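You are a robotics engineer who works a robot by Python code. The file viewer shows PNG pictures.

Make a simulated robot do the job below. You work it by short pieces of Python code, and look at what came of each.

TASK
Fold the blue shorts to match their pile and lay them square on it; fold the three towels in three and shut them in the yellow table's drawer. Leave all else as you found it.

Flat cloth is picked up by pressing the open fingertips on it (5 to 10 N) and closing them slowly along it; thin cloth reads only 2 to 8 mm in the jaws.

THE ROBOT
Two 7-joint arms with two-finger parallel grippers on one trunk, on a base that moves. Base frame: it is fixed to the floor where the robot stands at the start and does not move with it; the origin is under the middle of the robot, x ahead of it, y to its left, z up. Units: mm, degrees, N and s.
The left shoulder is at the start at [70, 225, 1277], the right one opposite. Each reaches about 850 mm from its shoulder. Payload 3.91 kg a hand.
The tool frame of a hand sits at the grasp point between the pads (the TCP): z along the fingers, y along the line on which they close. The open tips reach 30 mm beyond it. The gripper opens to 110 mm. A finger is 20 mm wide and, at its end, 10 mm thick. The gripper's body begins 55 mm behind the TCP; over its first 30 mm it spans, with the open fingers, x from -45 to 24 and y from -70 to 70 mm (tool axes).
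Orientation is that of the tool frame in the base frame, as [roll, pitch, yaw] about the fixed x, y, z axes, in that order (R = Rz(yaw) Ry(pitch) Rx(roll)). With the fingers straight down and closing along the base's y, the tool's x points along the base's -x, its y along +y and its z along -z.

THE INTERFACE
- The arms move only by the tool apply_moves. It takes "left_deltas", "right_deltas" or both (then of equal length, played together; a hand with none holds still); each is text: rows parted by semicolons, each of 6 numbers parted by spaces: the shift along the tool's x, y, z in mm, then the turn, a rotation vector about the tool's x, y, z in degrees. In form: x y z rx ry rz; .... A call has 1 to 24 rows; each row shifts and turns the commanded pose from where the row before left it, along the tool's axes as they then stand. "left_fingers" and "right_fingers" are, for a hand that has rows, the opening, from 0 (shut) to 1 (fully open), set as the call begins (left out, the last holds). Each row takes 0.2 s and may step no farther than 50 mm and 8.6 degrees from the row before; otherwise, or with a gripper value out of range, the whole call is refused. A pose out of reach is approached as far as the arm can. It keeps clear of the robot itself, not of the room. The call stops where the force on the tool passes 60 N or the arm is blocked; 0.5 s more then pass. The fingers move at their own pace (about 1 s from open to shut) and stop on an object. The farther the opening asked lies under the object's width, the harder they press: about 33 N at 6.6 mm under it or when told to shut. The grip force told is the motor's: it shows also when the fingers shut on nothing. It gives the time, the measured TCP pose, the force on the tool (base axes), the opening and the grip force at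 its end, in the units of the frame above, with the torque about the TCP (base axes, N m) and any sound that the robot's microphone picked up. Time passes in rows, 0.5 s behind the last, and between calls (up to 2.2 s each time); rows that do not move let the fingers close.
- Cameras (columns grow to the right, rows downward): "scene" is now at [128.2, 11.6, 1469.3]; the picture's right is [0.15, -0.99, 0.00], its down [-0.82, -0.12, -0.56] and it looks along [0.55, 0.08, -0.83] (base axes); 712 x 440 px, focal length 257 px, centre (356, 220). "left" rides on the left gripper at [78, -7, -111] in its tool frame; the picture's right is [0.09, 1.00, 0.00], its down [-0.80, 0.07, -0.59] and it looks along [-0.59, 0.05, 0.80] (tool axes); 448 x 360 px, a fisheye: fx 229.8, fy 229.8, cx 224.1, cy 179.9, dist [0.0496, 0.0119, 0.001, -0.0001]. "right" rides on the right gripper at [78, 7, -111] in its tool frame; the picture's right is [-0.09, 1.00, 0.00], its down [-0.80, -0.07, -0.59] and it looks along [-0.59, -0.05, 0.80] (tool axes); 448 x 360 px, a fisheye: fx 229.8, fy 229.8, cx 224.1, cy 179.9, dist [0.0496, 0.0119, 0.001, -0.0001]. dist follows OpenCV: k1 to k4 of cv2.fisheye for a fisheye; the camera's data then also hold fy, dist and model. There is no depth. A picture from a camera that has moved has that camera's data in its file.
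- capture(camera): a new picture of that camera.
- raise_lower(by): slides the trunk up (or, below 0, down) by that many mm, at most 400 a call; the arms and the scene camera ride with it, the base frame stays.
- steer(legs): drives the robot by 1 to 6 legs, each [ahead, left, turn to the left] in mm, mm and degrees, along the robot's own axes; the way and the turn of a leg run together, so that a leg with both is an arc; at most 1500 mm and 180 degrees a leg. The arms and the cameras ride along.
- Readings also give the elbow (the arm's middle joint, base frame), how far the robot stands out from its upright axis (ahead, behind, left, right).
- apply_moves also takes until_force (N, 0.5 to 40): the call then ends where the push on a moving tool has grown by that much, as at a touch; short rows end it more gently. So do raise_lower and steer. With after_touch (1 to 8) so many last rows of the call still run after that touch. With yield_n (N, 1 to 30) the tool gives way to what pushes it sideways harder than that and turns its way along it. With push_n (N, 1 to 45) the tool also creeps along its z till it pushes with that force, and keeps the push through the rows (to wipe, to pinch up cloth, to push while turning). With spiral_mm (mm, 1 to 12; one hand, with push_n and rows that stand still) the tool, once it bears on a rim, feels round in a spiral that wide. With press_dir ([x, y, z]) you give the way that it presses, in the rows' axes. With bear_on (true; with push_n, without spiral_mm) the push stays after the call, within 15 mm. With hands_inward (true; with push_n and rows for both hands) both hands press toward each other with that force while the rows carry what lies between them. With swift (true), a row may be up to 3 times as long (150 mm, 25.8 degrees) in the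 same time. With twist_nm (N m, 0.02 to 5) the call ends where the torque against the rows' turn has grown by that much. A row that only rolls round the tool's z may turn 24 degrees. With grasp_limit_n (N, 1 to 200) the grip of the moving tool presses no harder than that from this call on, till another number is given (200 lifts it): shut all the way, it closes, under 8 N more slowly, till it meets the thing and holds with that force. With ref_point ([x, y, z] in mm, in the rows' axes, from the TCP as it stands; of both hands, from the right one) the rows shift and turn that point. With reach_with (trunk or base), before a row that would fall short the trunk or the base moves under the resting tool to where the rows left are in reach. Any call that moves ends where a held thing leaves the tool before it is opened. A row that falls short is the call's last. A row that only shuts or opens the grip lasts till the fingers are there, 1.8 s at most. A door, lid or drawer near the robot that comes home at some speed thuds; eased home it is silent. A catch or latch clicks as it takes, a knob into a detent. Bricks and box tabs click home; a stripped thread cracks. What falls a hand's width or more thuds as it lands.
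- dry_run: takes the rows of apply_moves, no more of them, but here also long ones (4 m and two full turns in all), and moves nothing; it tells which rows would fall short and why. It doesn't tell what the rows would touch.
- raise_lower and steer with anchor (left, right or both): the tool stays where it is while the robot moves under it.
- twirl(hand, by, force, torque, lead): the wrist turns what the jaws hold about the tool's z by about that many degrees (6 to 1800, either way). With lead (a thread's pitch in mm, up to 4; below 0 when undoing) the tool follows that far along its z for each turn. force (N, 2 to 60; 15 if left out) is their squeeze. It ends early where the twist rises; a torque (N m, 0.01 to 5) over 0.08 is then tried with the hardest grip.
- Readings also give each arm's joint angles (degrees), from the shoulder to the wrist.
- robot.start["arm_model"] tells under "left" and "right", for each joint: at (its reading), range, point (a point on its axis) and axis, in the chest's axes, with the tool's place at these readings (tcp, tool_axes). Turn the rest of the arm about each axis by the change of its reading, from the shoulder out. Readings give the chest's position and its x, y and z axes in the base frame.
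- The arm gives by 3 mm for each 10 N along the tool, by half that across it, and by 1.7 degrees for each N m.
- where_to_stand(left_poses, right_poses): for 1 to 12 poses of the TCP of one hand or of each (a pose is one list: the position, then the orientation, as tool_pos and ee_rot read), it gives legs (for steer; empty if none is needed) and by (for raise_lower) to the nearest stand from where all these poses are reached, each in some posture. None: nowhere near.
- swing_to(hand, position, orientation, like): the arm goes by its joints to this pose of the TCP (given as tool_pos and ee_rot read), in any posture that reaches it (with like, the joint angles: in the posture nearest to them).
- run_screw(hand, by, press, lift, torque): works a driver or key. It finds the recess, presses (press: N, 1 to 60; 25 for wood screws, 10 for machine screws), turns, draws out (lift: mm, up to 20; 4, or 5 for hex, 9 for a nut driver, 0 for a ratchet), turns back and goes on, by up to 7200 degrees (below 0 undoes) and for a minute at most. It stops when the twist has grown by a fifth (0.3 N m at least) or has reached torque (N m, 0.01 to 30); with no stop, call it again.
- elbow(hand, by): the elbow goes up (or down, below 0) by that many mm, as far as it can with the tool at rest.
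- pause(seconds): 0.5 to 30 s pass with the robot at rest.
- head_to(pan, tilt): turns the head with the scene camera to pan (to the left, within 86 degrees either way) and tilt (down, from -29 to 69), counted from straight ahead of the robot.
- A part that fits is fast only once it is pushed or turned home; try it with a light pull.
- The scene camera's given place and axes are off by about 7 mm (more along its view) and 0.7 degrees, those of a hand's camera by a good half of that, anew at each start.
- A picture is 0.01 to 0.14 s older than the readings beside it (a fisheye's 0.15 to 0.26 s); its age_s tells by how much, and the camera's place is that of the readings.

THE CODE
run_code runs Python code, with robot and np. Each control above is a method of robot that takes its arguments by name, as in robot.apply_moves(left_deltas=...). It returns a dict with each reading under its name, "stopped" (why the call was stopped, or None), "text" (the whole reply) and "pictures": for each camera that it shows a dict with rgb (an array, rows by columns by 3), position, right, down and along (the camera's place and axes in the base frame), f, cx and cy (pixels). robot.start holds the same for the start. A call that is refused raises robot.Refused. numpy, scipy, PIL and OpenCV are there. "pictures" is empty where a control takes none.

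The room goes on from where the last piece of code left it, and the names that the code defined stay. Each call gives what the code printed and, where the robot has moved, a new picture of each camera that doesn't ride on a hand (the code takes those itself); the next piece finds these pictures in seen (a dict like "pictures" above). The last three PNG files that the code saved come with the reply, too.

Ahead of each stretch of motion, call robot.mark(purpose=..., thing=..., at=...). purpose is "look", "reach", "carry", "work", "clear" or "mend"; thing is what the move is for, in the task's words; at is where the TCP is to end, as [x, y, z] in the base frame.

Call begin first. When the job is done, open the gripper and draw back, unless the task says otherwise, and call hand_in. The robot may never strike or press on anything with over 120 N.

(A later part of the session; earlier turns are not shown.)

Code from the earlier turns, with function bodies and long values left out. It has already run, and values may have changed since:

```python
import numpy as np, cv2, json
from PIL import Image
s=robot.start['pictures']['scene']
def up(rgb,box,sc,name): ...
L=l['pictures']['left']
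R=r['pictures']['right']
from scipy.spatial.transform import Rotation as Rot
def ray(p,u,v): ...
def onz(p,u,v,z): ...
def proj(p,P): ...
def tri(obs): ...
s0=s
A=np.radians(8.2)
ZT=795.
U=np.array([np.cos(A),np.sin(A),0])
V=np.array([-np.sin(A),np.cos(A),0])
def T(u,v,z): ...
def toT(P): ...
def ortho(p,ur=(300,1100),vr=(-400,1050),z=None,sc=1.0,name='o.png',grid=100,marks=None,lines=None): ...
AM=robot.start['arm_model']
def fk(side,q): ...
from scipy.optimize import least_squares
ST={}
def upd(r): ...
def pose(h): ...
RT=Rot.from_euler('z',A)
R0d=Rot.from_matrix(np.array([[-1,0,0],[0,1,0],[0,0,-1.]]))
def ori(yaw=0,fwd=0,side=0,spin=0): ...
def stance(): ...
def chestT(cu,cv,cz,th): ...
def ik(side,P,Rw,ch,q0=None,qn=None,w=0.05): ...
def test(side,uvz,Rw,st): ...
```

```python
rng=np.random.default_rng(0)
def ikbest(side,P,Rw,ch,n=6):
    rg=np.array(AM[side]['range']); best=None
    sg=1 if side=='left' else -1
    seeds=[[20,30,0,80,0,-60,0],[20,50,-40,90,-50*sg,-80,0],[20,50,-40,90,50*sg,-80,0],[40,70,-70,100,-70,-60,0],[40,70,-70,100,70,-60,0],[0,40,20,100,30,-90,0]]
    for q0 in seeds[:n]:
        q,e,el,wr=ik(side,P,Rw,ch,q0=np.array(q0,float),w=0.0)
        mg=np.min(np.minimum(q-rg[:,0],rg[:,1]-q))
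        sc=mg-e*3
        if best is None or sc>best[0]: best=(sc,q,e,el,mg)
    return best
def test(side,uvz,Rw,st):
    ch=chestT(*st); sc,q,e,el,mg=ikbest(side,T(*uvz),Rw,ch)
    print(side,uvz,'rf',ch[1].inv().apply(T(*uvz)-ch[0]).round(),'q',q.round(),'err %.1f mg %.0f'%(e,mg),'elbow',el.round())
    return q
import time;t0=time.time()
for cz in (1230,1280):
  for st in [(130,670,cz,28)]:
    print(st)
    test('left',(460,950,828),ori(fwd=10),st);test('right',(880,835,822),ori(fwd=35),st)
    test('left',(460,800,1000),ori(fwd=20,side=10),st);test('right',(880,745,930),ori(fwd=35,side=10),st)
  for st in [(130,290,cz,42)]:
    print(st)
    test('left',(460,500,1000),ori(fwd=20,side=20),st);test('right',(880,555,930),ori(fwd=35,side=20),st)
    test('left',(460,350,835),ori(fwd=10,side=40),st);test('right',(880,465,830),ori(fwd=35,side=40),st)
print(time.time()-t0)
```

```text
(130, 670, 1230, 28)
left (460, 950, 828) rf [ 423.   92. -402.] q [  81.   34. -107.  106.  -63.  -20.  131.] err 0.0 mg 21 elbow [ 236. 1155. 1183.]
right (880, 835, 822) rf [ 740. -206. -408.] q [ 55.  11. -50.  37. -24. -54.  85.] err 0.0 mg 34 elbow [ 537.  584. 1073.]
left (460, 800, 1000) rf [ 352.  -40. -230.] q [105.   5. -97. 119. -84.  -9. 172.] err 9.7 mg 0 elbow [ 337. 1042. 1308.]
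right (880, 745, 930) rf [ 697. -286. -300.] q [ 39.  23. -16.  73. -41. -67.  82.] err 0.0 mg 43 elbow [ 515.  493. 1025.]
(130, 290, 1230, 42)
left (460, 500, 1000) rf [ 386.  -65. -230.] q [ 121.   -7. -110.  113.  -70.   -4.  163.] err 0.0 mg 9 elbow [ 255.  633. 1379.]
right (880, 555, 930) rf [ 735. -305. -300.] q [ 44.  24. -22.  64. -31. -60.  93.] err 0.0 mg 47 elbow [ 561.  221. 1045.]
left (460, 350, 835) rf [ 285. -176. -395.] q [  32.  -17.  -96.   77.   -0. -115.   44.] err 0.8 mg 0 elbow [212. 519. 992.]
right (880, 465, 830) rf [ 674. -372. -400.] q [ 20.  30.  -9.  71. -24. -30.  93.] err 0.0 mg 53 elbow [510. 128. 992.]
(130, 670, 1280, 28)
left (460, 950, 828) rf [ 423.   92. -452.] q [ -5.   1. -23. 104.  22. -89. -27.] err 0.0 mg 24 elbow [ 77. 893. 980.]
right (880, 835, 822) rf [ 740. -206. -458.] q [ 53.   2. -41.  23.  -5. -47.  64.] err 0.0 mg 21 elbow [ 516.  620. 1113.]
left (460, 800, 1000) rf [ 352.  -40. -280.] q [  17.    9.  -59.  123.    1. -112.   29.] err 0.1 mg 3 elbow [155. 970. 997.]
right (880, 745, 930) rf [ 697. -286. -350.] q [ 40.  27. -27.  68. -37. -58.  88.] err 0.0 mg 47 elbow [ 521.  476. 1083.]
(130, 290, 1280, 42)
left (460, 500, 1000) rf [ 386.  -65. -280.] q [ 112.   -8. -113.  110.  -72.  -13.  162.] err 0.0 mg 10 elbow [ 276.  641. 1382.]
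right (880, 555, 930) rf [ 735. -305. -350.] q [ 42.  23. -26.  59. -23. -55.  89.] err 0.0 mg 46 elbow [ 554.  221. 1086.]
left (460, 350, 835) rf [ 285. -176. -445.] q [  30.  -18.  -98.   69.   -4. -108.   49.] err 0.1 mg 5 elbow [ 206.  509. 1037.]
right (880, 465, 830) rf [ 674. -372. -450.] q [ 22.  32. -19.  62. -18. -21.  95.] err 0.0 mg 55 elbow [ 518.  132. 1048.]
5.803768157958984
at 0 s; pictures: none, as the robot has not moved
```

```python
from scipy.interpolate import PchipInterpolator, CubicSpline
from scipy.spatial.transform import Slerp
def dense(h,wps,start=None,smooth=True,M=241):
    p0,r0=pose(h) if start is None else start
    Ps=[p0];Rs=[r0]
    for w in wps:
        Ps.append(T(*w[0]) if w[0] is not None else Ps[-1]); Rs.append(w[1] if (len(w)>1 and w[1] is not None) else Rs[-1])
    return np.array(Ps),Rot.concatenate(Rs)
def mkrows(paths,step=40,ang=7,smooth=True,ease=True,n=None,starts=None):
    D={h:dense(h,w,None if not starts else starts.get(h)) for h,w in paths.items()}
    K=len(next(iter(D.values()))[0])
    seg=np.zeros(K-1)
    for P,Rr in D.values():
        assert len(P)==K
        seg=np.maximum(seg,np.linalg.norm(np.diff(P,axis=0),axis=1)/step)
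        seg=np.maximum(seg,np.degrees((Rr[:-1].inv()*Rr[1:]).magnitude())/ang)
    seg=np.maximum(seg,1e-3); kn=np.r_[0,np.cumsum(seg)]
    N=n or max(1,int(np.ceil(kn[-1]+(1.0 if ease else 0))))
    while True:
        w=np.ones(N)
        if ease and N>=3: w[0]=w[-1]=0.5
        t=np.minimum(np.r_[0,np.cumsum(w)]/w.sum()*kn[-1],kn[-1])
        out={};ok=True
        for h,(P,Rr) in D.items():
            pp=PchipInterpolator(kn,P,axis=0)(t) if (smooth and K>2) else np.stack([np.interp(t,kn,P[:,i]) for i in range(3)],1)
            rr=Slerp(kn,Rr)(t)
            d=rr[:-1].inv().apply(np.diff(pp,axis=0)); rv=np.degrees((rr[:-1].inv()*rr[1:]).as_rotvec())
            if np.linalg.norm(d,axis=1).max()>49.5 or np.linalg.norm(rv,axis=1).max()>8.5: ok=False
            out[h]=np.c_[d,rv]
        if ok: return out
        N+=1
def txt(rows): return '; '.join(' '.join('%.2f'%x for x in r) for r in rows)
def show(r=None):
    if r is not None and r.get('stopped'): print('STOPPED:',r['stopped'])
    for h in('left','right'):
        p,Rr=pose(h); m=RT.inv()*Rr; zz=m.apply([0,0,1]);yy=m.apply([0,1,0])
        print(h,toT(p).round(1),'z',zz.round(2),'y',yy.round(2),'F',toT(ST[h+'_contact_force']).round(1),'w',ST[h+'_grip_width'],'g',ST[h+'_gripper_force'],'q',np.round(ST[h+'_joint angles']).astype(int).tolist(),'el',toT(ST[h+'_elbow']).round())
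    c,th=stance(); print('chest',c.round(1),'th %.1f'%th,'t',ST['clock'])
    if r is not None:
        extra=[ln for ln in r['text'].split('\n') if not any(ln.startswith(k) for k in('left_','right_','clock','trunk travel','robot x','stands out','chest','head pan'))]
        if extra: print(' | '.join(extra))
def dry(paths,**kw):
    rows=mkrows(paths,**kw)
    N=len(next(iter(rows.values())))
    assert N<=24,N
    r=robot.dry_run(**{h+'_deltas':txt(v) for h,v in rows.items()}); print('dry',N,r['text']); return r
def go(paths,lf=None,rf=None,step=40,ang=7,smooth=True,ease=True,n=None,quiet=False,hold=0,**kw):
    rows=mkrows(paths,step=step,ang=ang,smooth=smooth,ease=ease,n=n)
    if hold: rows={h:np.r_[v,np.zeros((hold,6))] for h,v in rows.items()}
    N=len(next(iter(rows.values())))
    for i in range(0,N,24):
        a={h+'_deltas':txt(v[i:i+24]) for h,v in rows.items()}
        if i==0:
            if lf is not None: a['left_fingers']=lf
            if rf is not None: a['right_fingers']=rf
        r=upd(robot.apply_moves(**a,**kw))
        if r['stopped']: break
    if not quiet or r['stopped']: show(r)
    return r
def leg_to(cu,cv,th,frm=None):
    c,t0=stance() if frm is None else (np.array(frm[:2]),frm[2])
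    d=np.array([cu-c[0],cv-c[1]]); dth=np.radians(th-t0); a=np.radians(t0)+dth/2
    k=1 if abs(dth)<1e-4 else (dth/2)/np.sin(dth/2)
    return [round(float(k*(d[0]*np.cos(a)+d[1]*np.sin(a))),1),round(float(k*(-d[0]*np.sin(a)+d[1]*np.cos(a))),1),round(float(np.degrees(dth)),2)]
def cap(c): return robot.capture(camera=c)['pictures'][c]
def mark(p,thing,uvz): robot.mark(purpose=p,thing=thing,at=[float(round(x,1)) for x in T(*uvz)])
def carry_back(uvz,Rw,st):
    """the pose, in table axes, that rides to (uvz,Rw) when the base goes from here to stance st"""
    c,th=stance(); dR=Rot.from_euler('z',th-st[2],degrees=True)
    p=dR.apply(np.array([uvz[0]-st[0],uvz[1]-st[1],0]))+np.array([c[0],c[1],uvz[2]])
    return tuple(p),dR*Rw
show()
S1=(135,675,28)
pl=carry_back((465,950,940),ori(fwd=10),S1); pr=carry_back((850,830,960),ori(fwd=35),S1)
print(pl[0],pr[0])
l0=toT(pose('left')[0]);r0=toT(pose('right')[0])
P1={'left':[((l0[0]-5,l0[1],880),None),pl],'right':[((r0[0]+5,r0[1]-15,925),None),pr]}
dry(P1)
```

```text
left [325.1 187.6 788. ] z [-0.  0. -1.] y [0.14 0.99 0.  ] F [0. 0. 0.] w 109.9 g 0.1 q [-31, -2, 3, 119, -7, -88, 3] el [ -34.  224. 1009.]
right [298.6 -69.4 822.9] z [-0.  0. -1.] y [ 0.14  0.99 -0.  ] F [0. 0. 0.] w 109.9 g 0.1 q [55, 21, -91, 104, -84, -35, 171] el [ 257. -353. 1112.]
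chest [   3.1   -0.  1277.1] th -8.2 t 0.0
(np.float64(431.8388194922304), np.float64(26.967976322846145), np.float64(940.0)) (np.float64(671.6458595532031), np.float64(-297.25044316808135), np.float64(960.0))
dry 19 left hand would fall short: row 2, 3, 4, 5, 6, 7, 8, 9, 10, 11, 12, 13, 14, 15, 16, 17, 18, 19 (row 2: the arm would meet the robot's body; short by 5.0 mm and 0.0 degrees; another posture of the arm reaches the last pose; with reach_with the robot looks for a place from which the rows are in reach)
right hand would fall short: row 1, 2, 3, 4, 5, 6 (row 1: joint 5, 7 at its end (1 is at the shoulder); short by 9.0 mm and 0.0 degrees; another posture of the arm reaches the last pose; with reach_with the robot looks for a place from which the rows are in reach)
at 0 s; pictures: scene
```

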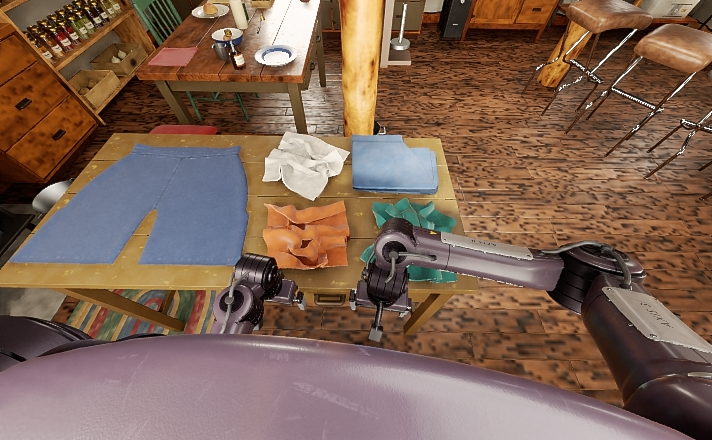

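```python
def rows_from(h,wps,start=None):
    p,Rr=pose(h) if start is None else start
    out=[]
    for P,Rn in wps:
        Rn=Rr if Rn is None else Rn
        out.append(np.r_[Rr.inv().apply(P-p),np.degrees((Rr.inv()*Rn).as_rotvec())]); p,Rr=P,Rn
    return np.array(out)
def emu(uvz,Rw,st):
    """pose for stance st=(cu,cv,cz,th) as it would be at the present stance (base frame)"""
    c,th=stance(); p,Rn=carry_back(uvz,Rw,(st[0],st[1],st[3]))
    return T(p[0],p[1],p[2]-st[2]+c[2]),Rn
def dq(**w):
    r=robot.dry_run(**{h+'_deltas':txt(rows_from(h,v)) for h,v in w.items()}); return r
r=dq(left=[(np.array([430,232,788.]),None),(np.array([430,232,950.]),None),(np.array([430,100,950.]),None)])
print({k:v for k,v in r.items() if k!='pictures'})
for x in (330,380,430,500):
    for y in (230,100,0,-100):
        w=[(np.array([500,232,788.]),None),(np.array([500,y,788.]),None)]+[(np.array([x,y,z*1.]),None) for z in range(788,1150,40)]
        t=dq(left=w,right=[(np.array([450,-400,800.]),None)]*len(w))['text']
        print(x,y,t[:150].replace('\n',' / '))
```

```text
{'stopped': None, 'text': "left hand would fall short: row 2, 3 (row 2: the arm would meet the robot's body; short by 142.0 mm and 0.0 degrees; another posture of the arm reaches the last pose; with reach_with the robot looks for a place from which the rows are in reach)", 'left hand would fall short': "row 2, 3 (row 2: the arm would meet the robot's body; short by 142.0 mm and 0.0 degrees; another posture of the arm reaches the last pose; with reach_with the robot looks for a place from which the rows are in reach)"}
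330 230 left hand would fall short: row 4, 5, 6, 7, 8, 9, 10, 11, 12 (row 4: the arm would meet the robot's body; short by 14.0 mm and 0.0 degrees; another po
330 100 left hand would fall short: row 6, 7, 8, 9, 10, 11, 12 (row 6: the arm would meet the robot's body; short by 9.0 mm and 0.0 degrees; another posture o
330 0 left hand would fall short: row 7, 8, 9, 10, 11, 12 (row 7: joint 6 at its end (1 is at the shoulder); short by 28.0 mm and 0.0 degrees; the last pose
330 -100 left hand would fall short: row 2, 5, 6, 7, 8, 9, 10, 11, 12 (row 2: the arm would meet the robot's body; short by 82.0 mm and 0.0 degrees; the last p
380 230 left hand would fall short: row 4, 5, 6, 7, 8, 9, 10, 11, 12 (row 4: the arm would meet the robot's body; short by 28.0 mm and 0.0 degrees; another po
380 100 left hand would fall short: row 6, 7, 8, 9, 10, 11, 12 (row 6: the arm would meet the robot's body; short by 20.0 mm and 0.0 degrees; another posture 
380 0 left hand would fall short: row 5, 7, 8, 9, 10, 11, 12 (row 5: the arm would meet the robot's body; short by 9.0 mm and 0.0 degrees; another posture o
380 -100 left hand would fall short: row 2, 6, 7, 8, 9, 10, 11, 12 (row 2: the arm would meet the robot's body; short by 82.0 mm and 0.0 degrees; another postu
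430 230 left hand would fall short: row 4, 5, 6, 7, 8, 9, 10, 11, 12 (row 4: the arm would meet the robot's body; short by 20.0 mm and 0.0 degrees; another po
430 100 left hand would fall short: row 6, 7, 8, 9, 10, 11, 12 (row 6: the arm would meet the robot's body; short by 30.0 mm and 0.0 degrees; another posture 
430 0 left hand would fall short: row 5, 7, 8, 9, 10, 11, 12 (row 5: the arm would meet the robot's body; short by 40.0 mm and 0.0 degrees; another posture 
430 -100 left hand would fall short: row 2, 9, 10, 11, 12 (row 2: the arm would meet the robot's body; short by 82.0 mm and 0.0 degrees; another posture of the
500 230 left hand would fall short: row 5, 6, 7, 8, 9, 10, 11, 12 (row 5: the arm would meet the robot's body; short by 30.0 mm and 0.0 degrees; another postu
500 100 left hand would fall short: row 6, 7, 8, 9, 10, 11, 12 (row 6: the arm would meet the robot's body; short by 29.0 mm and 0.0 degrees; another posture 
500 0 left hand would fall short: row 4 (row 4: the arm would meet the robot's body; short by 30.0 mm and 0.0 degrees; another posture of the arm reaches th
500 -100 left hand would fall short: row 2, 3 (row 2: the arm would meet the robot's body; short by 82.0 mm and 0.0 degrees; another posture of the arm reaches
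at 0 s; pictures: scene
```

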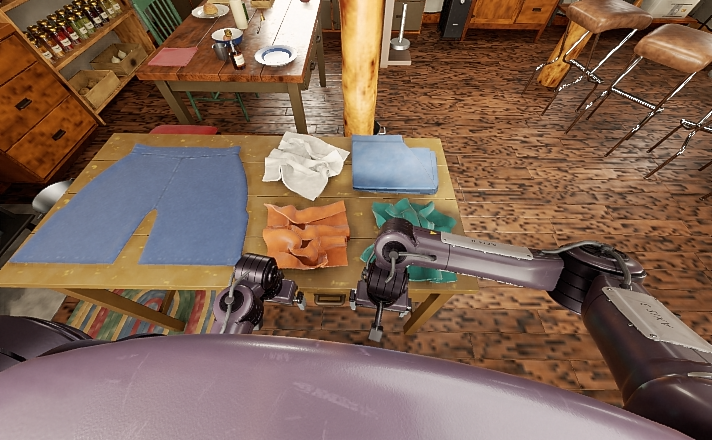

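```python
def short(t): 
    import re
    return re.sub(r'; with reach_with[^)]*','',t).replace('\n',' / ').replace(' (1 is at the shoulder)','')[:420]
for f in (15,30,45):
  for cz in (1230,1290,1350):
    a=(135,675,cz,28);b=(135,315,cz,28);c_=(135,255,cz,28)
    wl=[(np.array([430,232,788.]),None),emu((465,950,880),ori(fwd=f),a),emu((465,950,825),ori(fwd=f),a),emu((465,890,930),ori(fwd=f),a),emu((465,830,1000),ori(fwd=f),a),
        emu((465,470,1000),ori(fwd=f),c_),emu((465,410,930),ori(fwd=f),c_),emu((465,350,835),ori(fwd=f),c_)]
    wr=[(np.array([500,-200,830.]),None),emu((880,835,880),ori(fwd=35),a),emu((880,835,822),ori(fwd=35),a),emu((880,820,870),ori(fwd=35),a),emu((880,800,920),ori(fwd=35),a),
        emu((880,500,920),ori(fwd=35),c_),emu((880,480,870),ori(fwd=35),c_),emu((880,465,835),ori(fwd=35),c_)]
    print(f,cz,short(dq(left=wl,right=wr)['text']))
```

```text
15 1230 left hand would fall short: row 2, 3, 4, 5, 6, 7 (row 2: the arm would meet the robot's body; short by 133.0 mm and 21.0 degrees; the last pose is in reach with the trunk moved by -300.0 mm)
15 1290 left hand would fall short: row 4, 5, 6, 7 (row 4: the arm would meet the robot's body; short by 24.0 mm and 0.0 degrees; the last pose is in reach with the trunk moved by -350.0 mm) / right hand would fall short: row 7, 8 (row 7: the arm is stretched; short by 27.0 mm and 0.0 degrees; the last pose is in reach with the trunk moved by -50.0 mm)
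15 1350 left hand would fall short: row 6 (row 6: the arm would meet the robot's body; short by 39.0 mm and 0.0 degrees; the last pose is in reach with the trunk moved by -400.0 mm) / right hand would fall short: row 3, 4, 6, 7, 8 (row 3: the arm is stretched; short by 40.0 mm and 0.0 degrees; the last pose is in reach with the trunk moved by -100.0 mm)
30 1230 left hand would fall short: row 5, 6 (row 5: the arm would meet the robot's body; short by 46.0 mm and 0.0 degrees; the last pose is in reach with the trunk moved by -300.0 mm)
30 1290 right hand would fall short: row 7, 8 (row 7: the arm is stretched; short by 27.0 mm and 0.0 degrees; the last pose is in reach with the trunk moved by -50.0 mm)
30 1350 right hand would fall short: row 3, 4, 6, 7, 8 (row 3: the arm is stretched; short by 40.0 mm and 0.0 degrees; the last pose is in reach with the trunk moved by -100.0 mm)
45 1230 every row is in reach
45 1290 right hand would fall short: row 7, 8 (row 7: the arm is stretched; short by 27.0 mm and 0.0 degrees; the last pose is in reach with the trunk moved by -50.0 mm)
45 1350 right hand would fall short: row 3, 4, 6, 7, 8 (row 3: the arm is stretched; short by 40.0 mm and 0.0 degrees; the last pose is in reach with the trunk moved by -100.0 mm)
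at 0 s; pictures: scene
```

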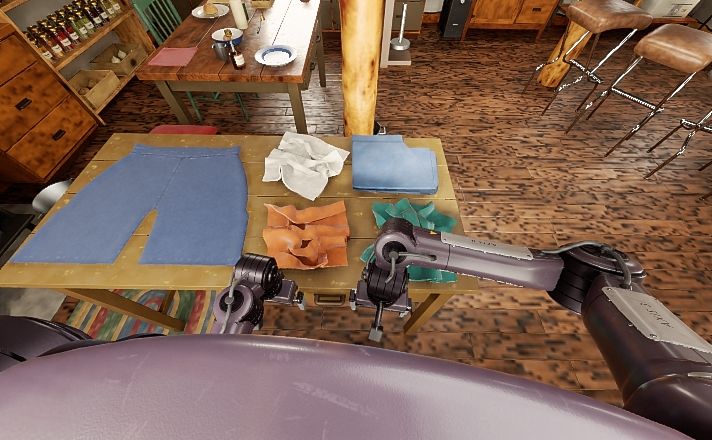

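```python
mark('reach','blue shorts',(455,945,860))
r=upd(robot.raise_lower(by=120)); show(r)
s1=cap('scene')
S1=(135,675,28)
pl=carry_back((450,945,990),ori(fwd=30),S1); pr=carry_back((850,830,990),ori(fwd=35),S1)
l0=toT(pose('left')[0]);r0=toT(pose('right')[0])
P1={'left':[((l0[0]+70,l0[1],930),ori(fwd=15,yaw=-15)),pl],'right':[((r0[0]+170,r0[1]-130,960),ori(fwd=15,yaw=-15)),pr]}
dry(P1)
```

```text
left [325.4 187.9 907. ] z [-0.  0. -1.] y [0.14 0.99 0.  ] F [ 0.9 -0.5 -0.7] w 109.9 g 0.1 q [-31, -2, 3, 119, -6, -88, 3] el [ -33.  224. 1129.]
right [298.7 -68.8 942.4] z [-0.  0. -1.] y [ 0.14  0.99 -0.  ] F [ 0.2 -0.2 -0.1] w 109.9 g 0.0 q [55, 21, -91, 104, -84, -35, 171] el [ 257. -353. 1231.]
chest [   3.5   -0.  1397. ] th -8.2 t 2.0
dry 13 every row is in reach
at 2 s; pictures: scene
```

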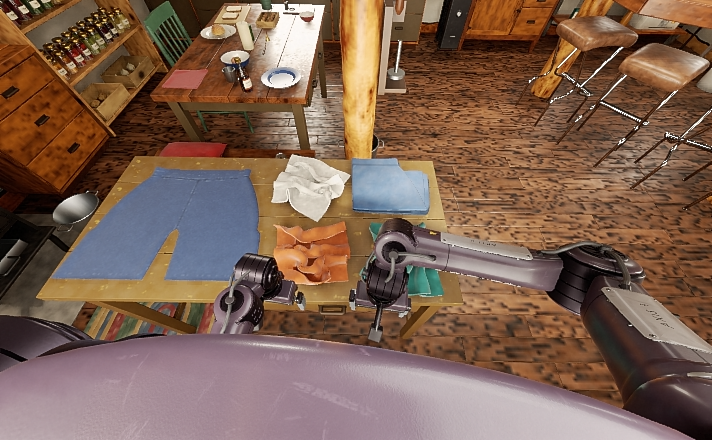

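```python
go(P1,lf=0.5,rf=0.5)
s2=cap('scene');L2=cap('left');R2=cap('right')
def hand(p,name,sc=2.5,rot=True):
    im=Image.fromarray(p['rgb']).resize((int(448*sc),int(360*sc)),Image.LANCZOS)
    (im.rotate(180) if rot else im).save(name)
hand(L2,'l.png');hand(R2,'r.png')
ortho(s2,ur=(280,1120));
```

```text
left [416.1  31.  991.3] z [ 0.41 -0.29 -0.87] y [0.59 0.81 0.  ] F [ 0.6 -0.9 -0.4] w 54.7 g 0.0 q [-21, 3, -14, 122, -15, -70, 1] el [  13.  239. 1112.]
right [ 670.6 -296.9  991.9] z [ 0.47 -0.34 -0.82] y [0.59 0.81 0.01] F [-0.3 -0.8 -0.8] w 55.2 g 0.2 q [71, 19, -90, 50, -50, -38, 138] el [ 297. -348. 1302.]
chest [ 4.9000e+00 -1.1000e+00  1.3976e+03] th -8.2 t 6.1
left joints allow a turn about the tool's z of: [310.0, -50.0] | right joints allow a turn about the tool's z of: [180.0, -350.0]
at 6 s; pictures: scene, l.png, r.png, o.png
```

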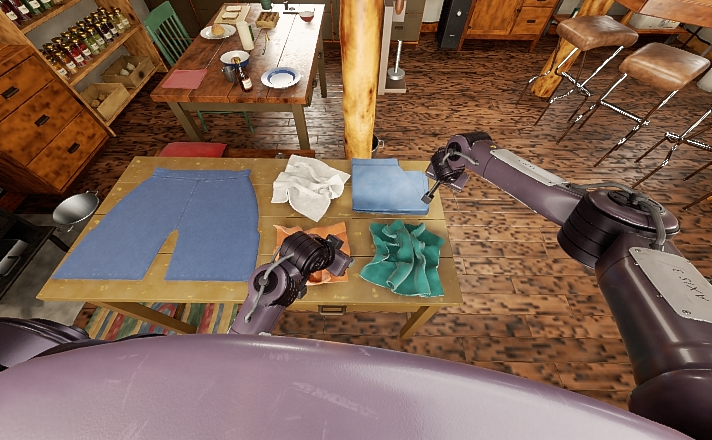

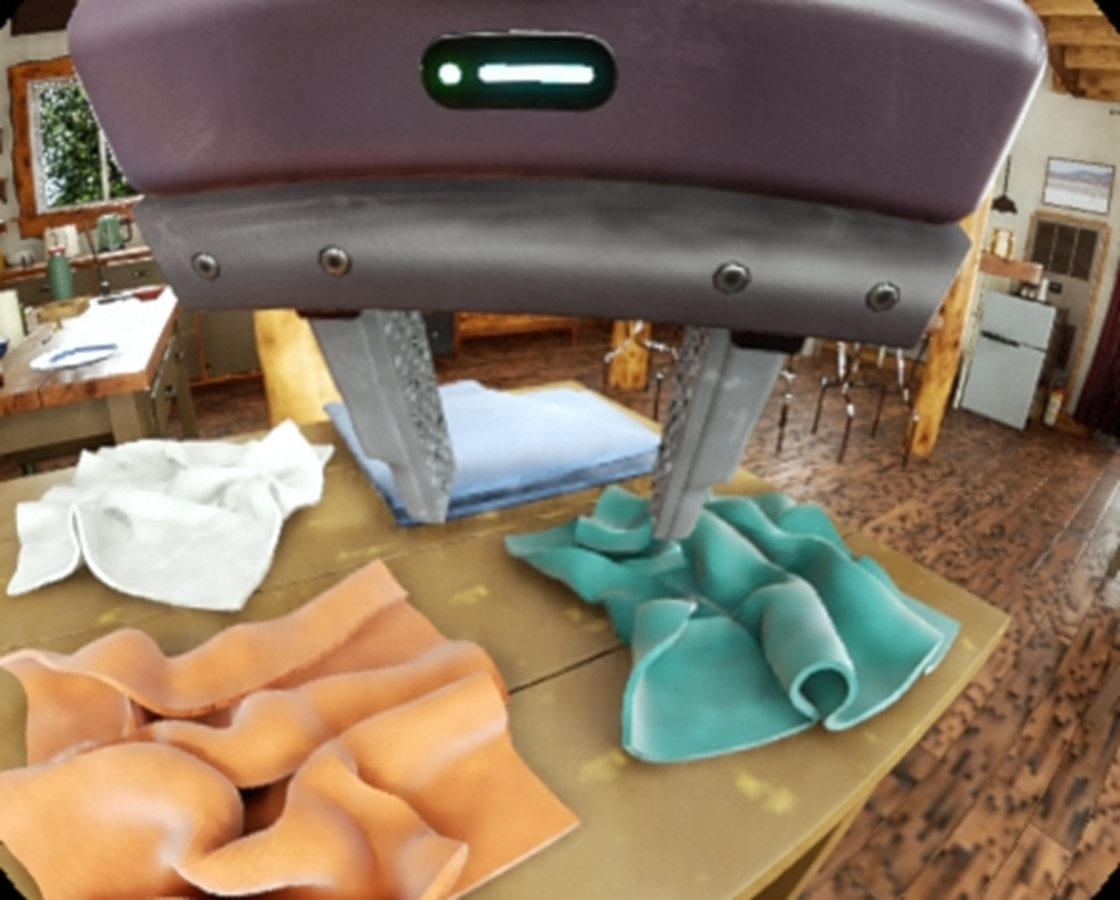

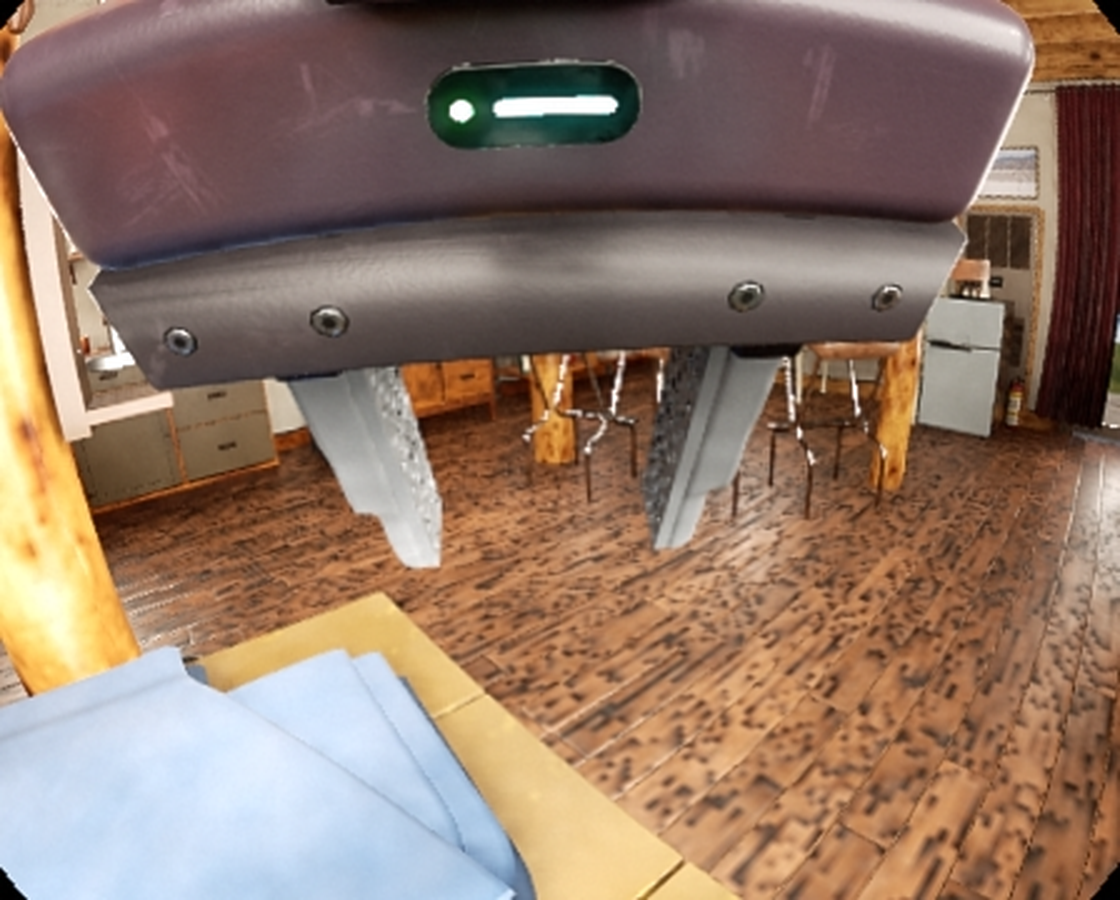

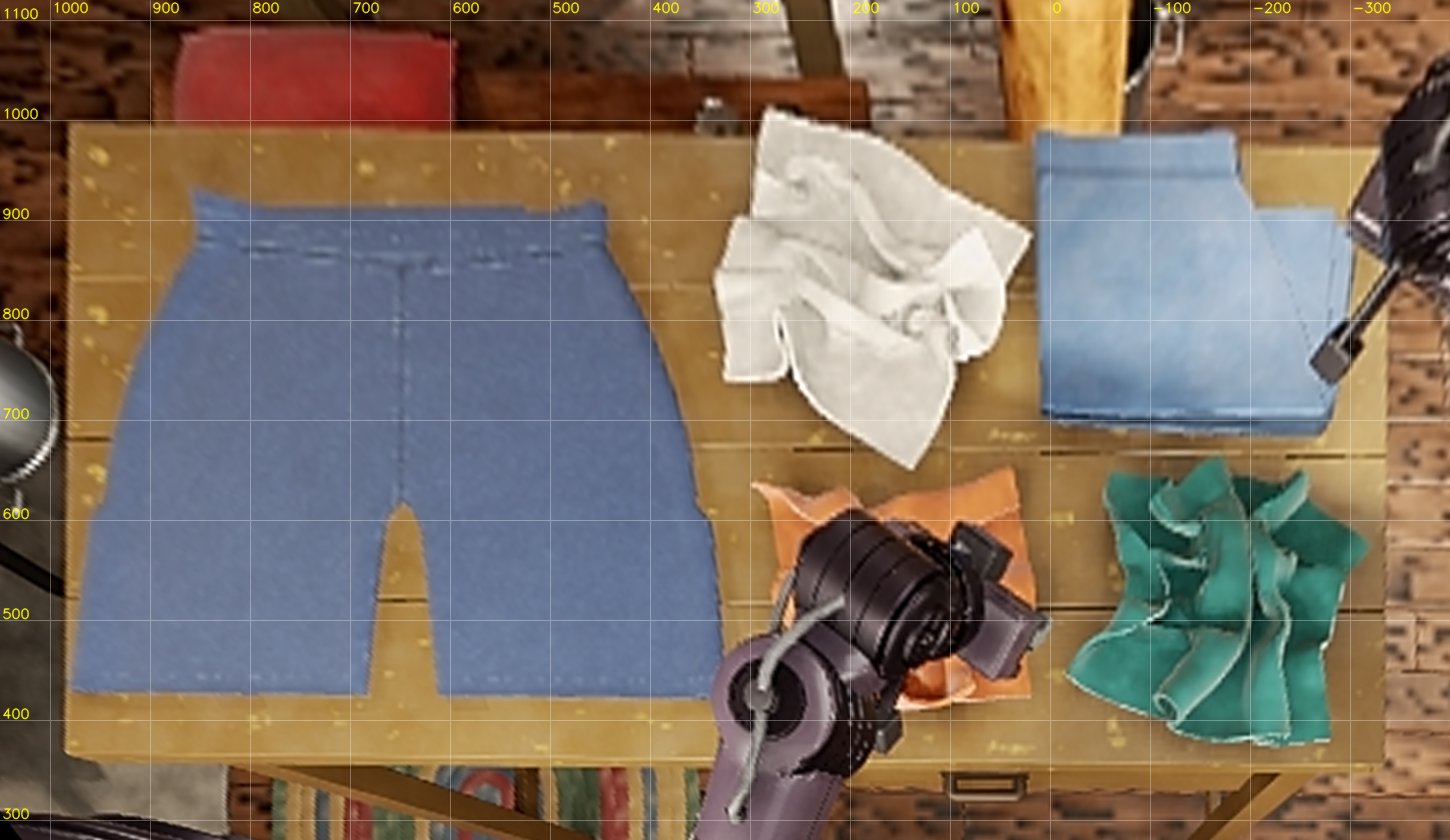

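```python
def H(p,x,y,sc=2.5): return (p,448-x/sc,360-y/sc)
def O(p,u,v,z=None): 
    px=proj(p,T(u,v,ZT if z is None else z)); return (p,px[0],px[1])
def triT(obs):
    X,e=tri(obs); return toT(X).round(1),e
print('table corner',triT([H(R2,383,593),O(s2,973,-337)]))
print('table near corner',triT([H(L2,1008,617),O(s2,357,-335)]))
print('waist R',triT([H(R2,178,647),O(s2,988,-183)]))
print('hem R',triT([H(R2,345,650),O(s2,912,-283)]))
print('waist L',triT([H(L2,324,406),O(s2,990,15)]))
print('near L top',triT([H(L2,395,500),O(s2,712,8)]),'bottom',triT([H(L2,399,525),O(s2,700,8)]))
print('orange corner',triT([H(L2,580,822),O(s2,424,20)]))
print('green corner',triT([H(L2,505,540),O(s2,648,-57)]))
print('white corner',triT([H(L2,240,610),O(s2,651,137)]))
for u,v in [(383,593)]:
    print([toT(onz(*H(R2,u,v),z)).round() for z in (785,795)])
ortho(R2,ur=(650,1020),vr=(-380,60),z=825,sc=2.5,grid=50,name='o.png')
im=Image.fromarray(L2['rgb']).rotate(180).crop((110,130,290,230)).resize((1440,800),Image.LANCZOS);im.save('l.png')
```

```text
table corner (array([ 985.6, -346.4,  783.2]), [4.3, 4.3])
table near corner (array([ 354.2, -328. ,  813.2]), [2.3, 2.3])
waist R (array([ 972.4, -180. ,  809.8]), [0.3, 0.3])
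hem R (array([ 918.2, -288.1,  790.3]), [3.2, 3.2])
waist L (array([941.7,  11.8, 838.7]), [2.0, 2.0])
near L top (array([670.7,   6.4, 851. ]), [0.5, 0.5]) bottom (array([675. ,   5.6, 828.1]), [2.0, 2.0])
orange corner (array([409.4,  18.6, 834.4]), [0.0, 0.0])
green corner (array([625.3, -57. , 826.3]), [2.7, 2.7])
white corner (array([636.9, 130.6, 815.5]), [2.5, 2.5])
[array([ 983., -350.,  785.]), array([ 967., -345.,  795.])]
at 6 s; pictures: o.png, l.png
```

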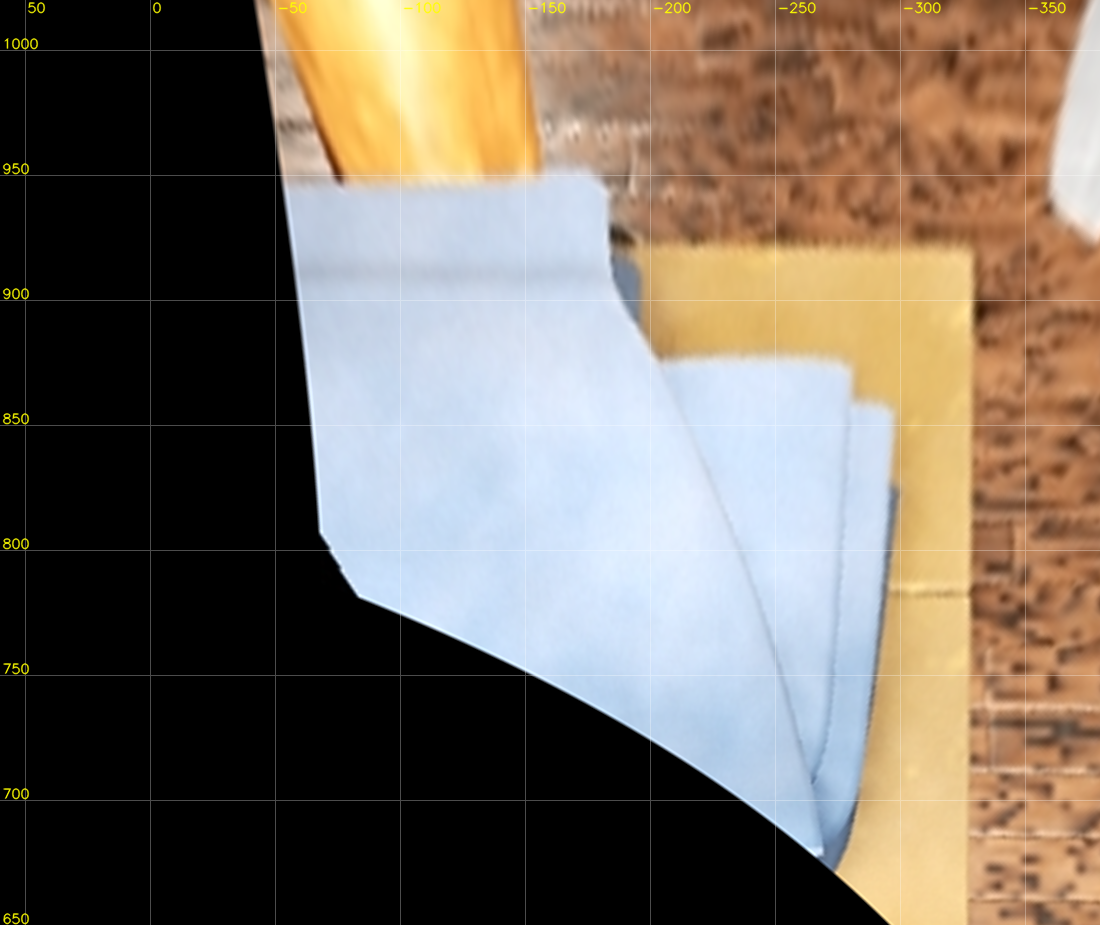

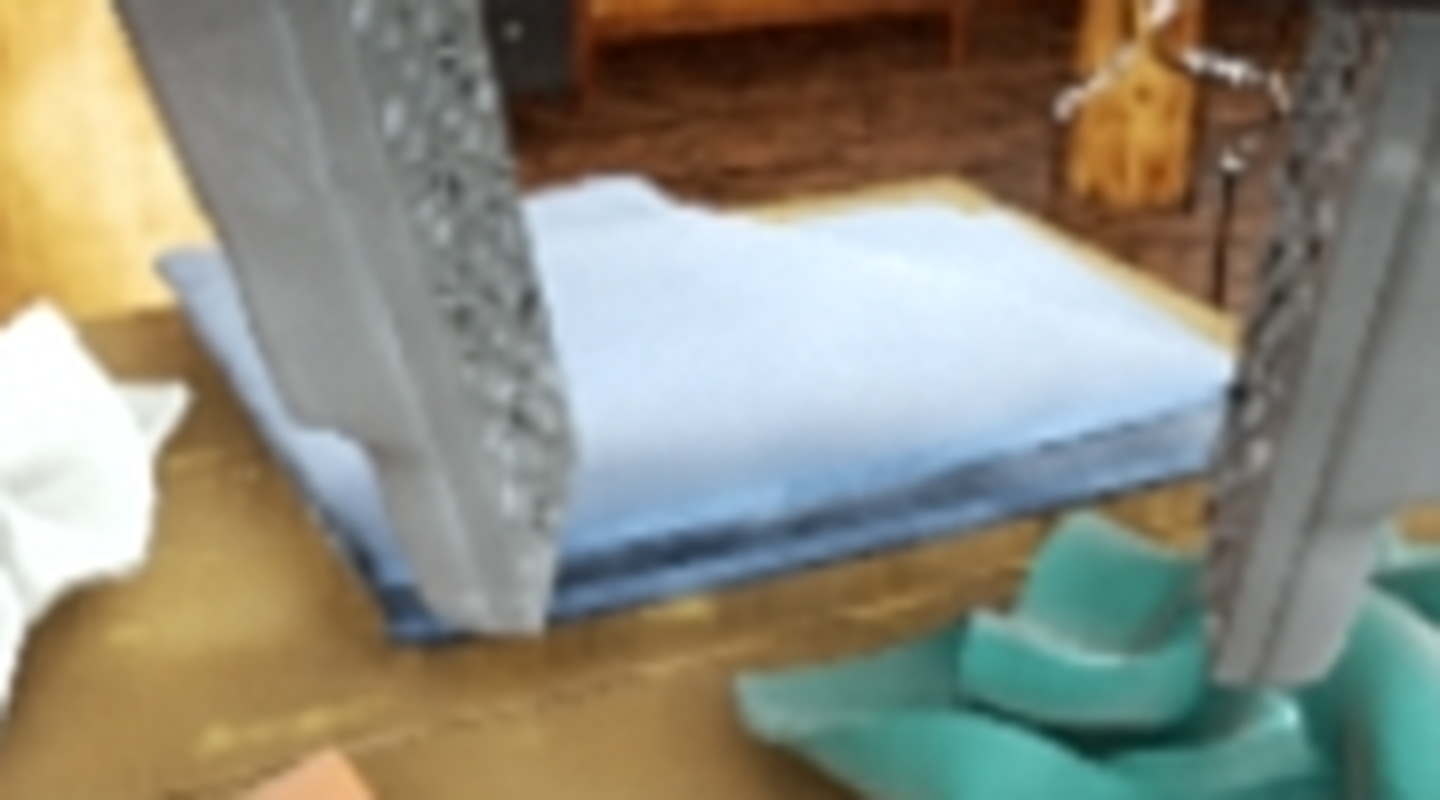

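```python
lg=leg_to(50,410,28);print(lg)
r=upd(robot.steer(legs=[lg]));show(r);print(ST['robot x, y, heading'],ST['stands out'])
s3=cap('scene');L3=cap('left');R3=cap('right')
hand(L3,'l.png');hand(R3,'r.png')
ortho(s3,ur=(280,1120));
```

```text
[117.1, 403.9, 36.2]
left [360.7 684.5 991.3] z [ 0.5   0.   -0.87] y [-0.  1.  0.] F [ 1.5  0.4 -1.1] w 54.7 g 0.0 q [-21, 3, -14, 122, -15, -70, 1] el [ -87.  613. 1112.]
right [760.4 570.8 991.8] z [ 0.58  0.   -0.82] y [-0.  1.  0.] F [ 0.4 -0.4 -1.1] w 55.2 g 0.0 q [71, 18, -90, 49, -50, -38, 138] el [ 489.  309. 1302.]
chest [  48.3  415.5 1397.6] th 28.1 t 9.4
[-17.3, 416.3, 36.1] [750.0, 260.0, 300.0, 370.0]
at 9 s; pictures: scene, l.png, r.png, o.png
```

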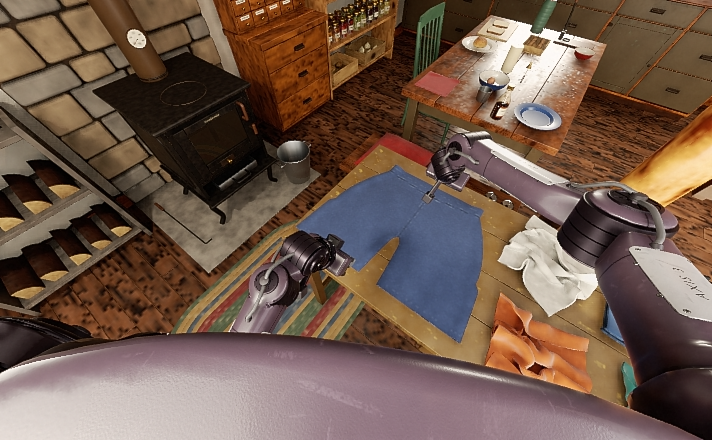

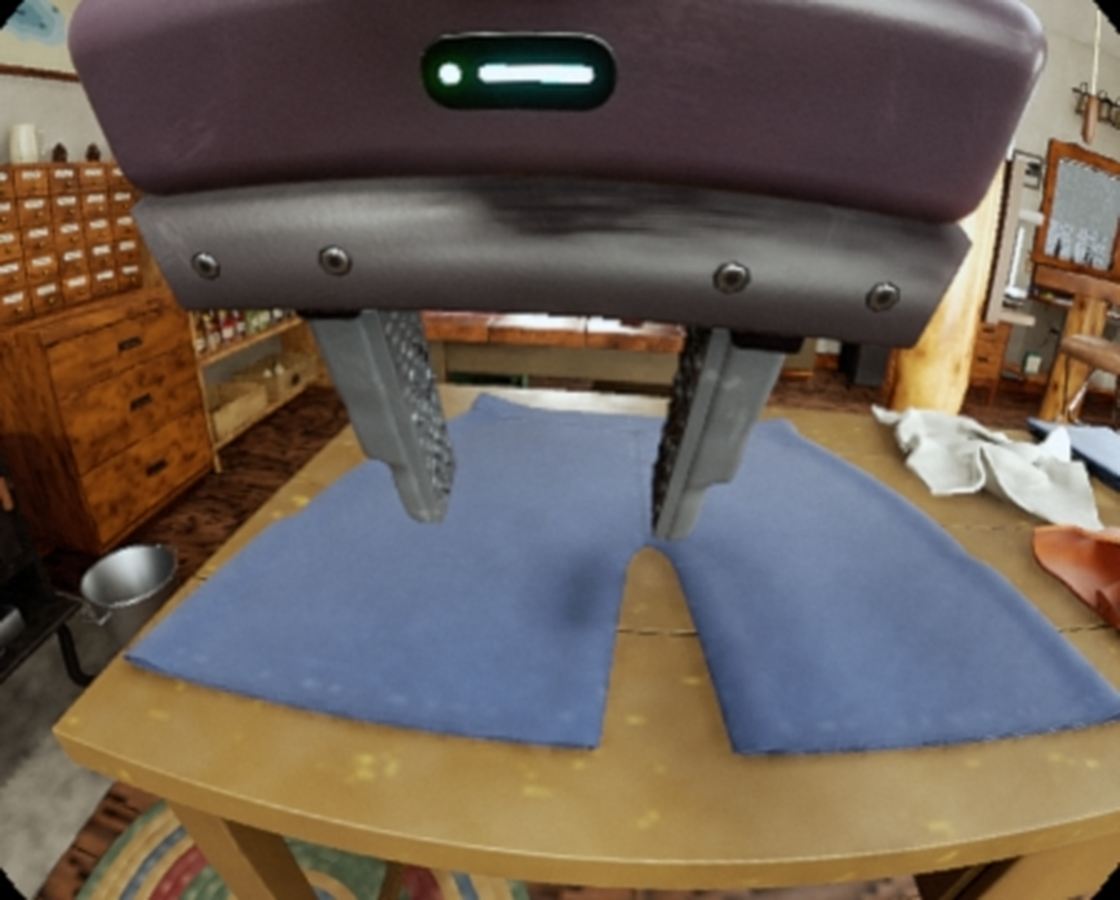

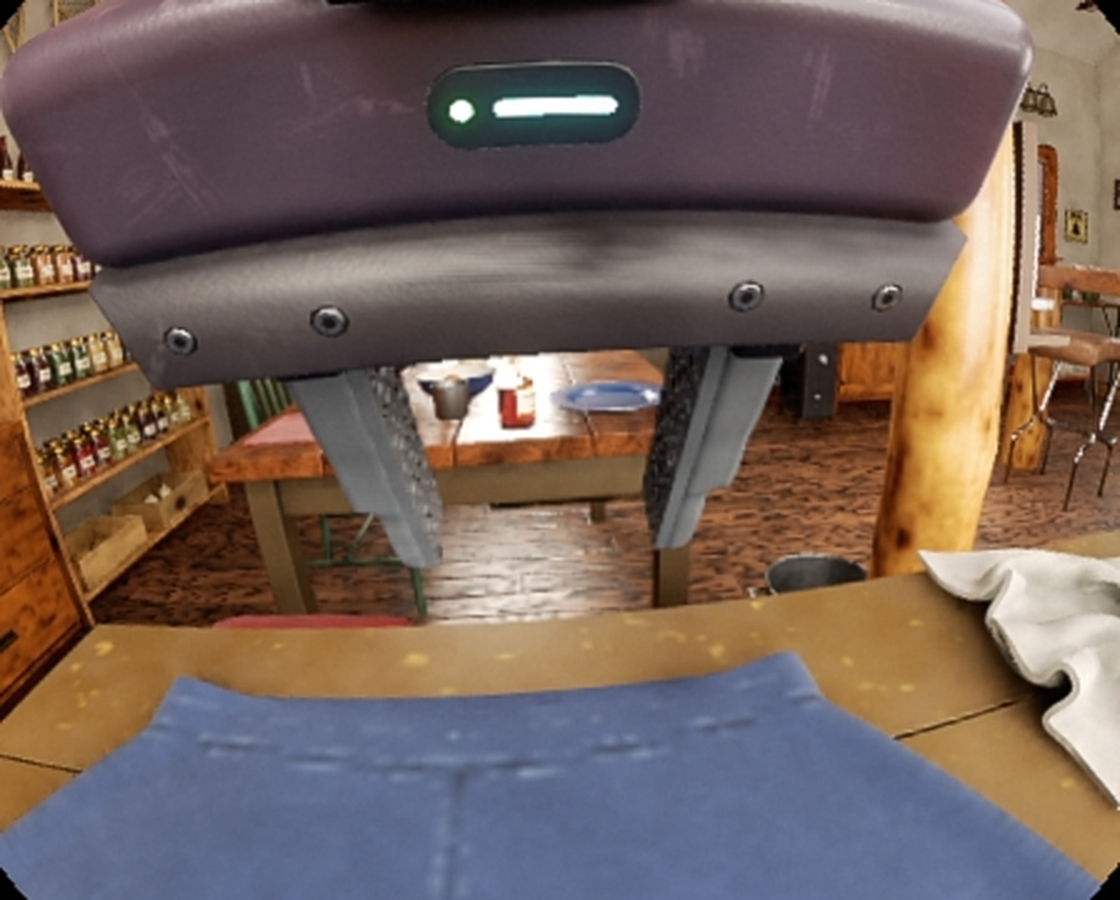

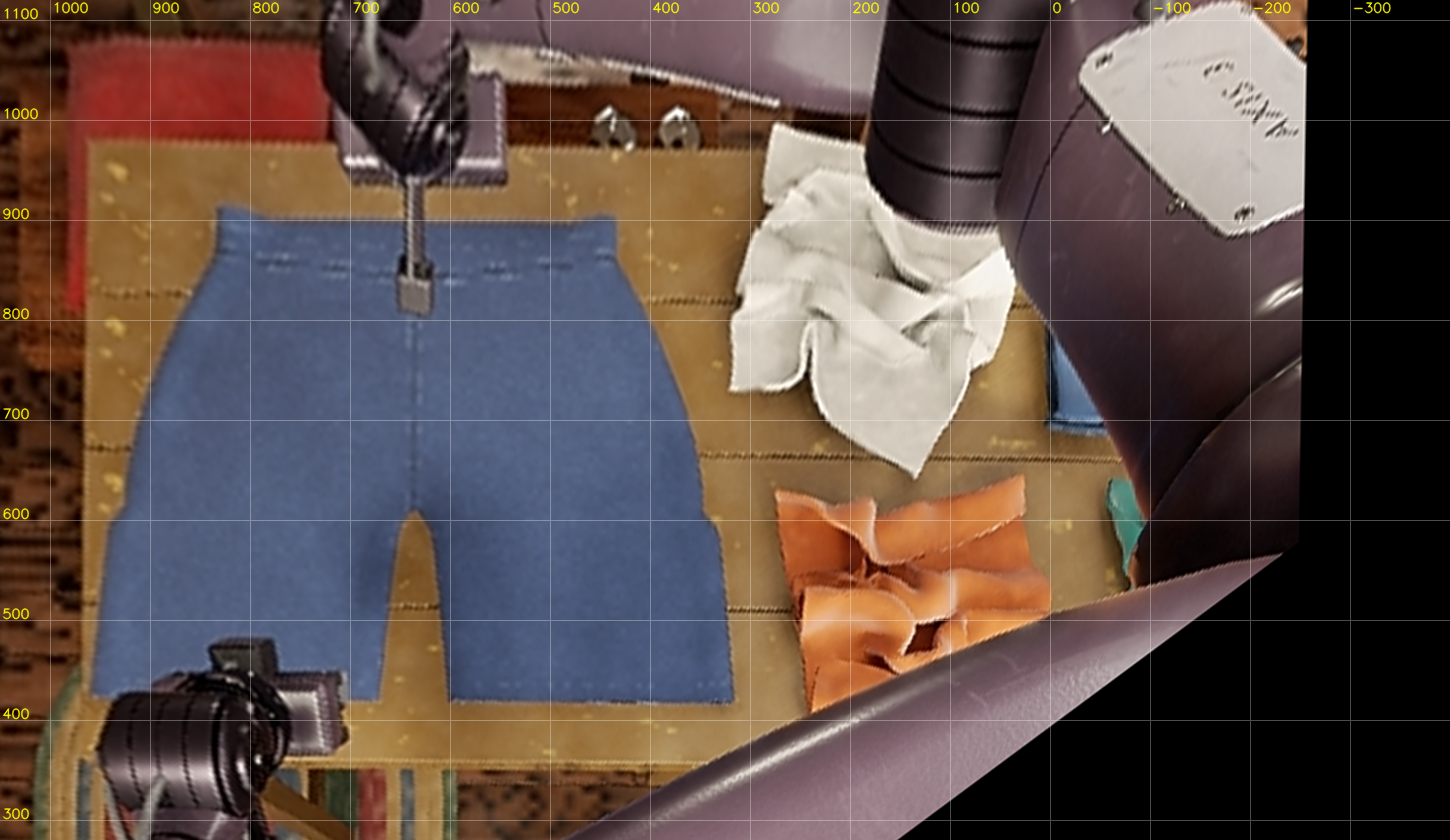

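```python
def gray_hp(im):
    g=im.astype(np.float32).mean(2); g=np.log(g+10)
    return cv2.GaussianBlur(g,(0,0),2.5)-cv2.GaussianBlur(g,(0,0),12)
def patch(p,u,v,hw,z=None): 
    return ortho(p,ur=(u-hw,u+hw),vr=(v-hw,v+hw),z=z,grid=0,name=None)
feats=[(965,952,0),(810,958,0),(648,958,0),(393,838,0),(375,730,0),(374,40,0),(684,40,0),(612,-10,0),(388,-65,0),(973,740,0),(945,495,0),(997,982,0),(368,985,0),(357,-335,0),(973,-337,0),
       (430,980,2),(426,682,2),(425,611,2),(422,325,2),(617,648,3),(424,20,2),(651,137,2),(520,652,0),(670,-337,0),(822,-337,0),(510,-335,0),(687,982,0),(843,982,0)]
views={'s0':(s0,'scene'),'s1':(s1,'scene'),'s2':(s2,'scene'),'s3':(s3,'scene'),'L2':(L2,'left'),'L3':(L3,'left'),'R2':(R2,'right'),'R3':(R3,'right')}
OBS=[]
for i,(u,v,dz) in enumerate(feats):
    tp=gray_hp(patch(s1,u,v,60))[32:88,32:88]; got=[]
    for nm,(p,cam) in views.items():
        px=proj(p,T(u,v,ZT)); Hh,Ww=p['rgb'].shape[:2]
        if not(8<px[0]<Ww-8 and 8<px[1]<Hh-8): continue
        if np.linalg.norm(T(u,v,ZT)-p['position'])>600 and cam!='scene': continue
        g=gray_hp(patch(p,u,v,100))[32:168,32:168]
        m=cv2.matchTemplate(g,tp,cv2.TM_CCOEFF_NORMED); _,mx,_,loc=cv2.minMaxLoc(m)
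        du=40-loc[1];dv=40-loc[0]
        if mx>0.72 and max(abs(du),abs(dv))<38:
            OBS.append((i,nm,proj(p,T(u+du,v+dv,ZT)))); got.append('%s(%d,%d,%.2f)'%(nm,du,dv,mx))
    print(i,(u,v),' '.join(got))
```

```text
0 (965, 952) s0(4,3,0.94) s1(0,0,1.00) s2(0,0,0.99) s3(-14,-18,0.78) R3(-16,-21,0.92)
1 (810, 958) s0(1,2,0.95) s1(0,0,1.00) s2(0,0,0.98) s3(-13,-18,0.90)
2 (648, 958) s1(0,0,1.00) s2(0,0,0.98) s3(-8,-16,0.91) L3(12,-9,0.90)
3 (393, 838) s0(1,2,0.91) s1(0,0,1.00) s2(-1,1,0.93)
4 (375, 730) s0(-1,-4,0.99) s1(0,0,1.00) s2(0,-1,0.99)
5 (374, 40) s1(0,0,1.00)
6 (684, 40) s1(0,0,1.00) s2(0,-1,0.76)
7 (612, -10) s0(1,-2,0.96) s1(0,0,1.00) s2(0,0,0.96) s3(-7,2,0.76) L2(11,-15,0.88)
8 (388, -65) s0(-37,6,0.73) s1(0,0,1.00)
9 (973, 740) s0(3,2,0.97) s1(0,0,1.00) s2(0,0,0.98) R3(4,31,0.85)
10 (945, 495) s0(2,0,0.94) s1(0,0,1.00) s2(0,0,0.96) s3(-14,-7,0.95) R3(-13,-18,0.77)
11 (997, 982) s0(2,3,0.84) s1(0,0,1.00) s2(1,0,1.00)
12 (368, 985) s1(0,0,1.00) s2(0,0,0.99)
13 (357, -335) s0(-18,27,0.77) s1(0,0,1.00) s2(1,0,0.98)
14 (973, -337) s1(0,0,1.00)
15 (430, 980) s1(0,0,1.00) s2(1,0,0.99) L3(34,-14,0.84)
16 (426, 682) s0(1,1,0.93) s1(0,0,1.00) s2(-1,0,0.94)
17 (425, 611) s0(-1,-2,0.78) s1(0,0,1.00) s2(0,-1,0.87)
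18 (422, 325) s1(0,0,1.00)
19 (617, 648) s1(0,0,1.00) s2(0,0,0.91)
20 (424, 20) s1(0,0,1.00)
21 (651, 137) s0(3,0,0.88) s1(0,0,1.00) s2(0,0,0.98) s3(-5,-4,0.87) L2(15,-6,0.85)
22 (520, 652) s1(0,0,1.00) s2(1,2,0.82)
23 (670, -337) s1(0,0,1.00) s2(1,0,0.96)
24 (822, -337) s0(-32,-1,0.76) s1(0,0,1.00) R2(3,35,0.79)
25 (510, -335) s1(0,0,1.00)
26 (687, 982) s1(0,0,1.00) s2(1,0,0.97)
27 (843, 982) s0(-27,2,0.74) s1(0,0,1.00) s2(1,0,0.99)
at 9 s; pictures: none, as the robot has not moved
```

```python
ortho(L3,ur=(320,800),vr=(280,1020),sc=1.8,grid=50,name='l.png');
ortho(R3,ur=(740,1030),vr=(280,1020),sc=1.8,grid=50,name='r.png');
ortho(L2,ur=(320,800),vr=(-380,300),sc=1.8,grid=50,name='o.png');
```

```text
at 9 s; pictures: l.png, r.png, o.png
```

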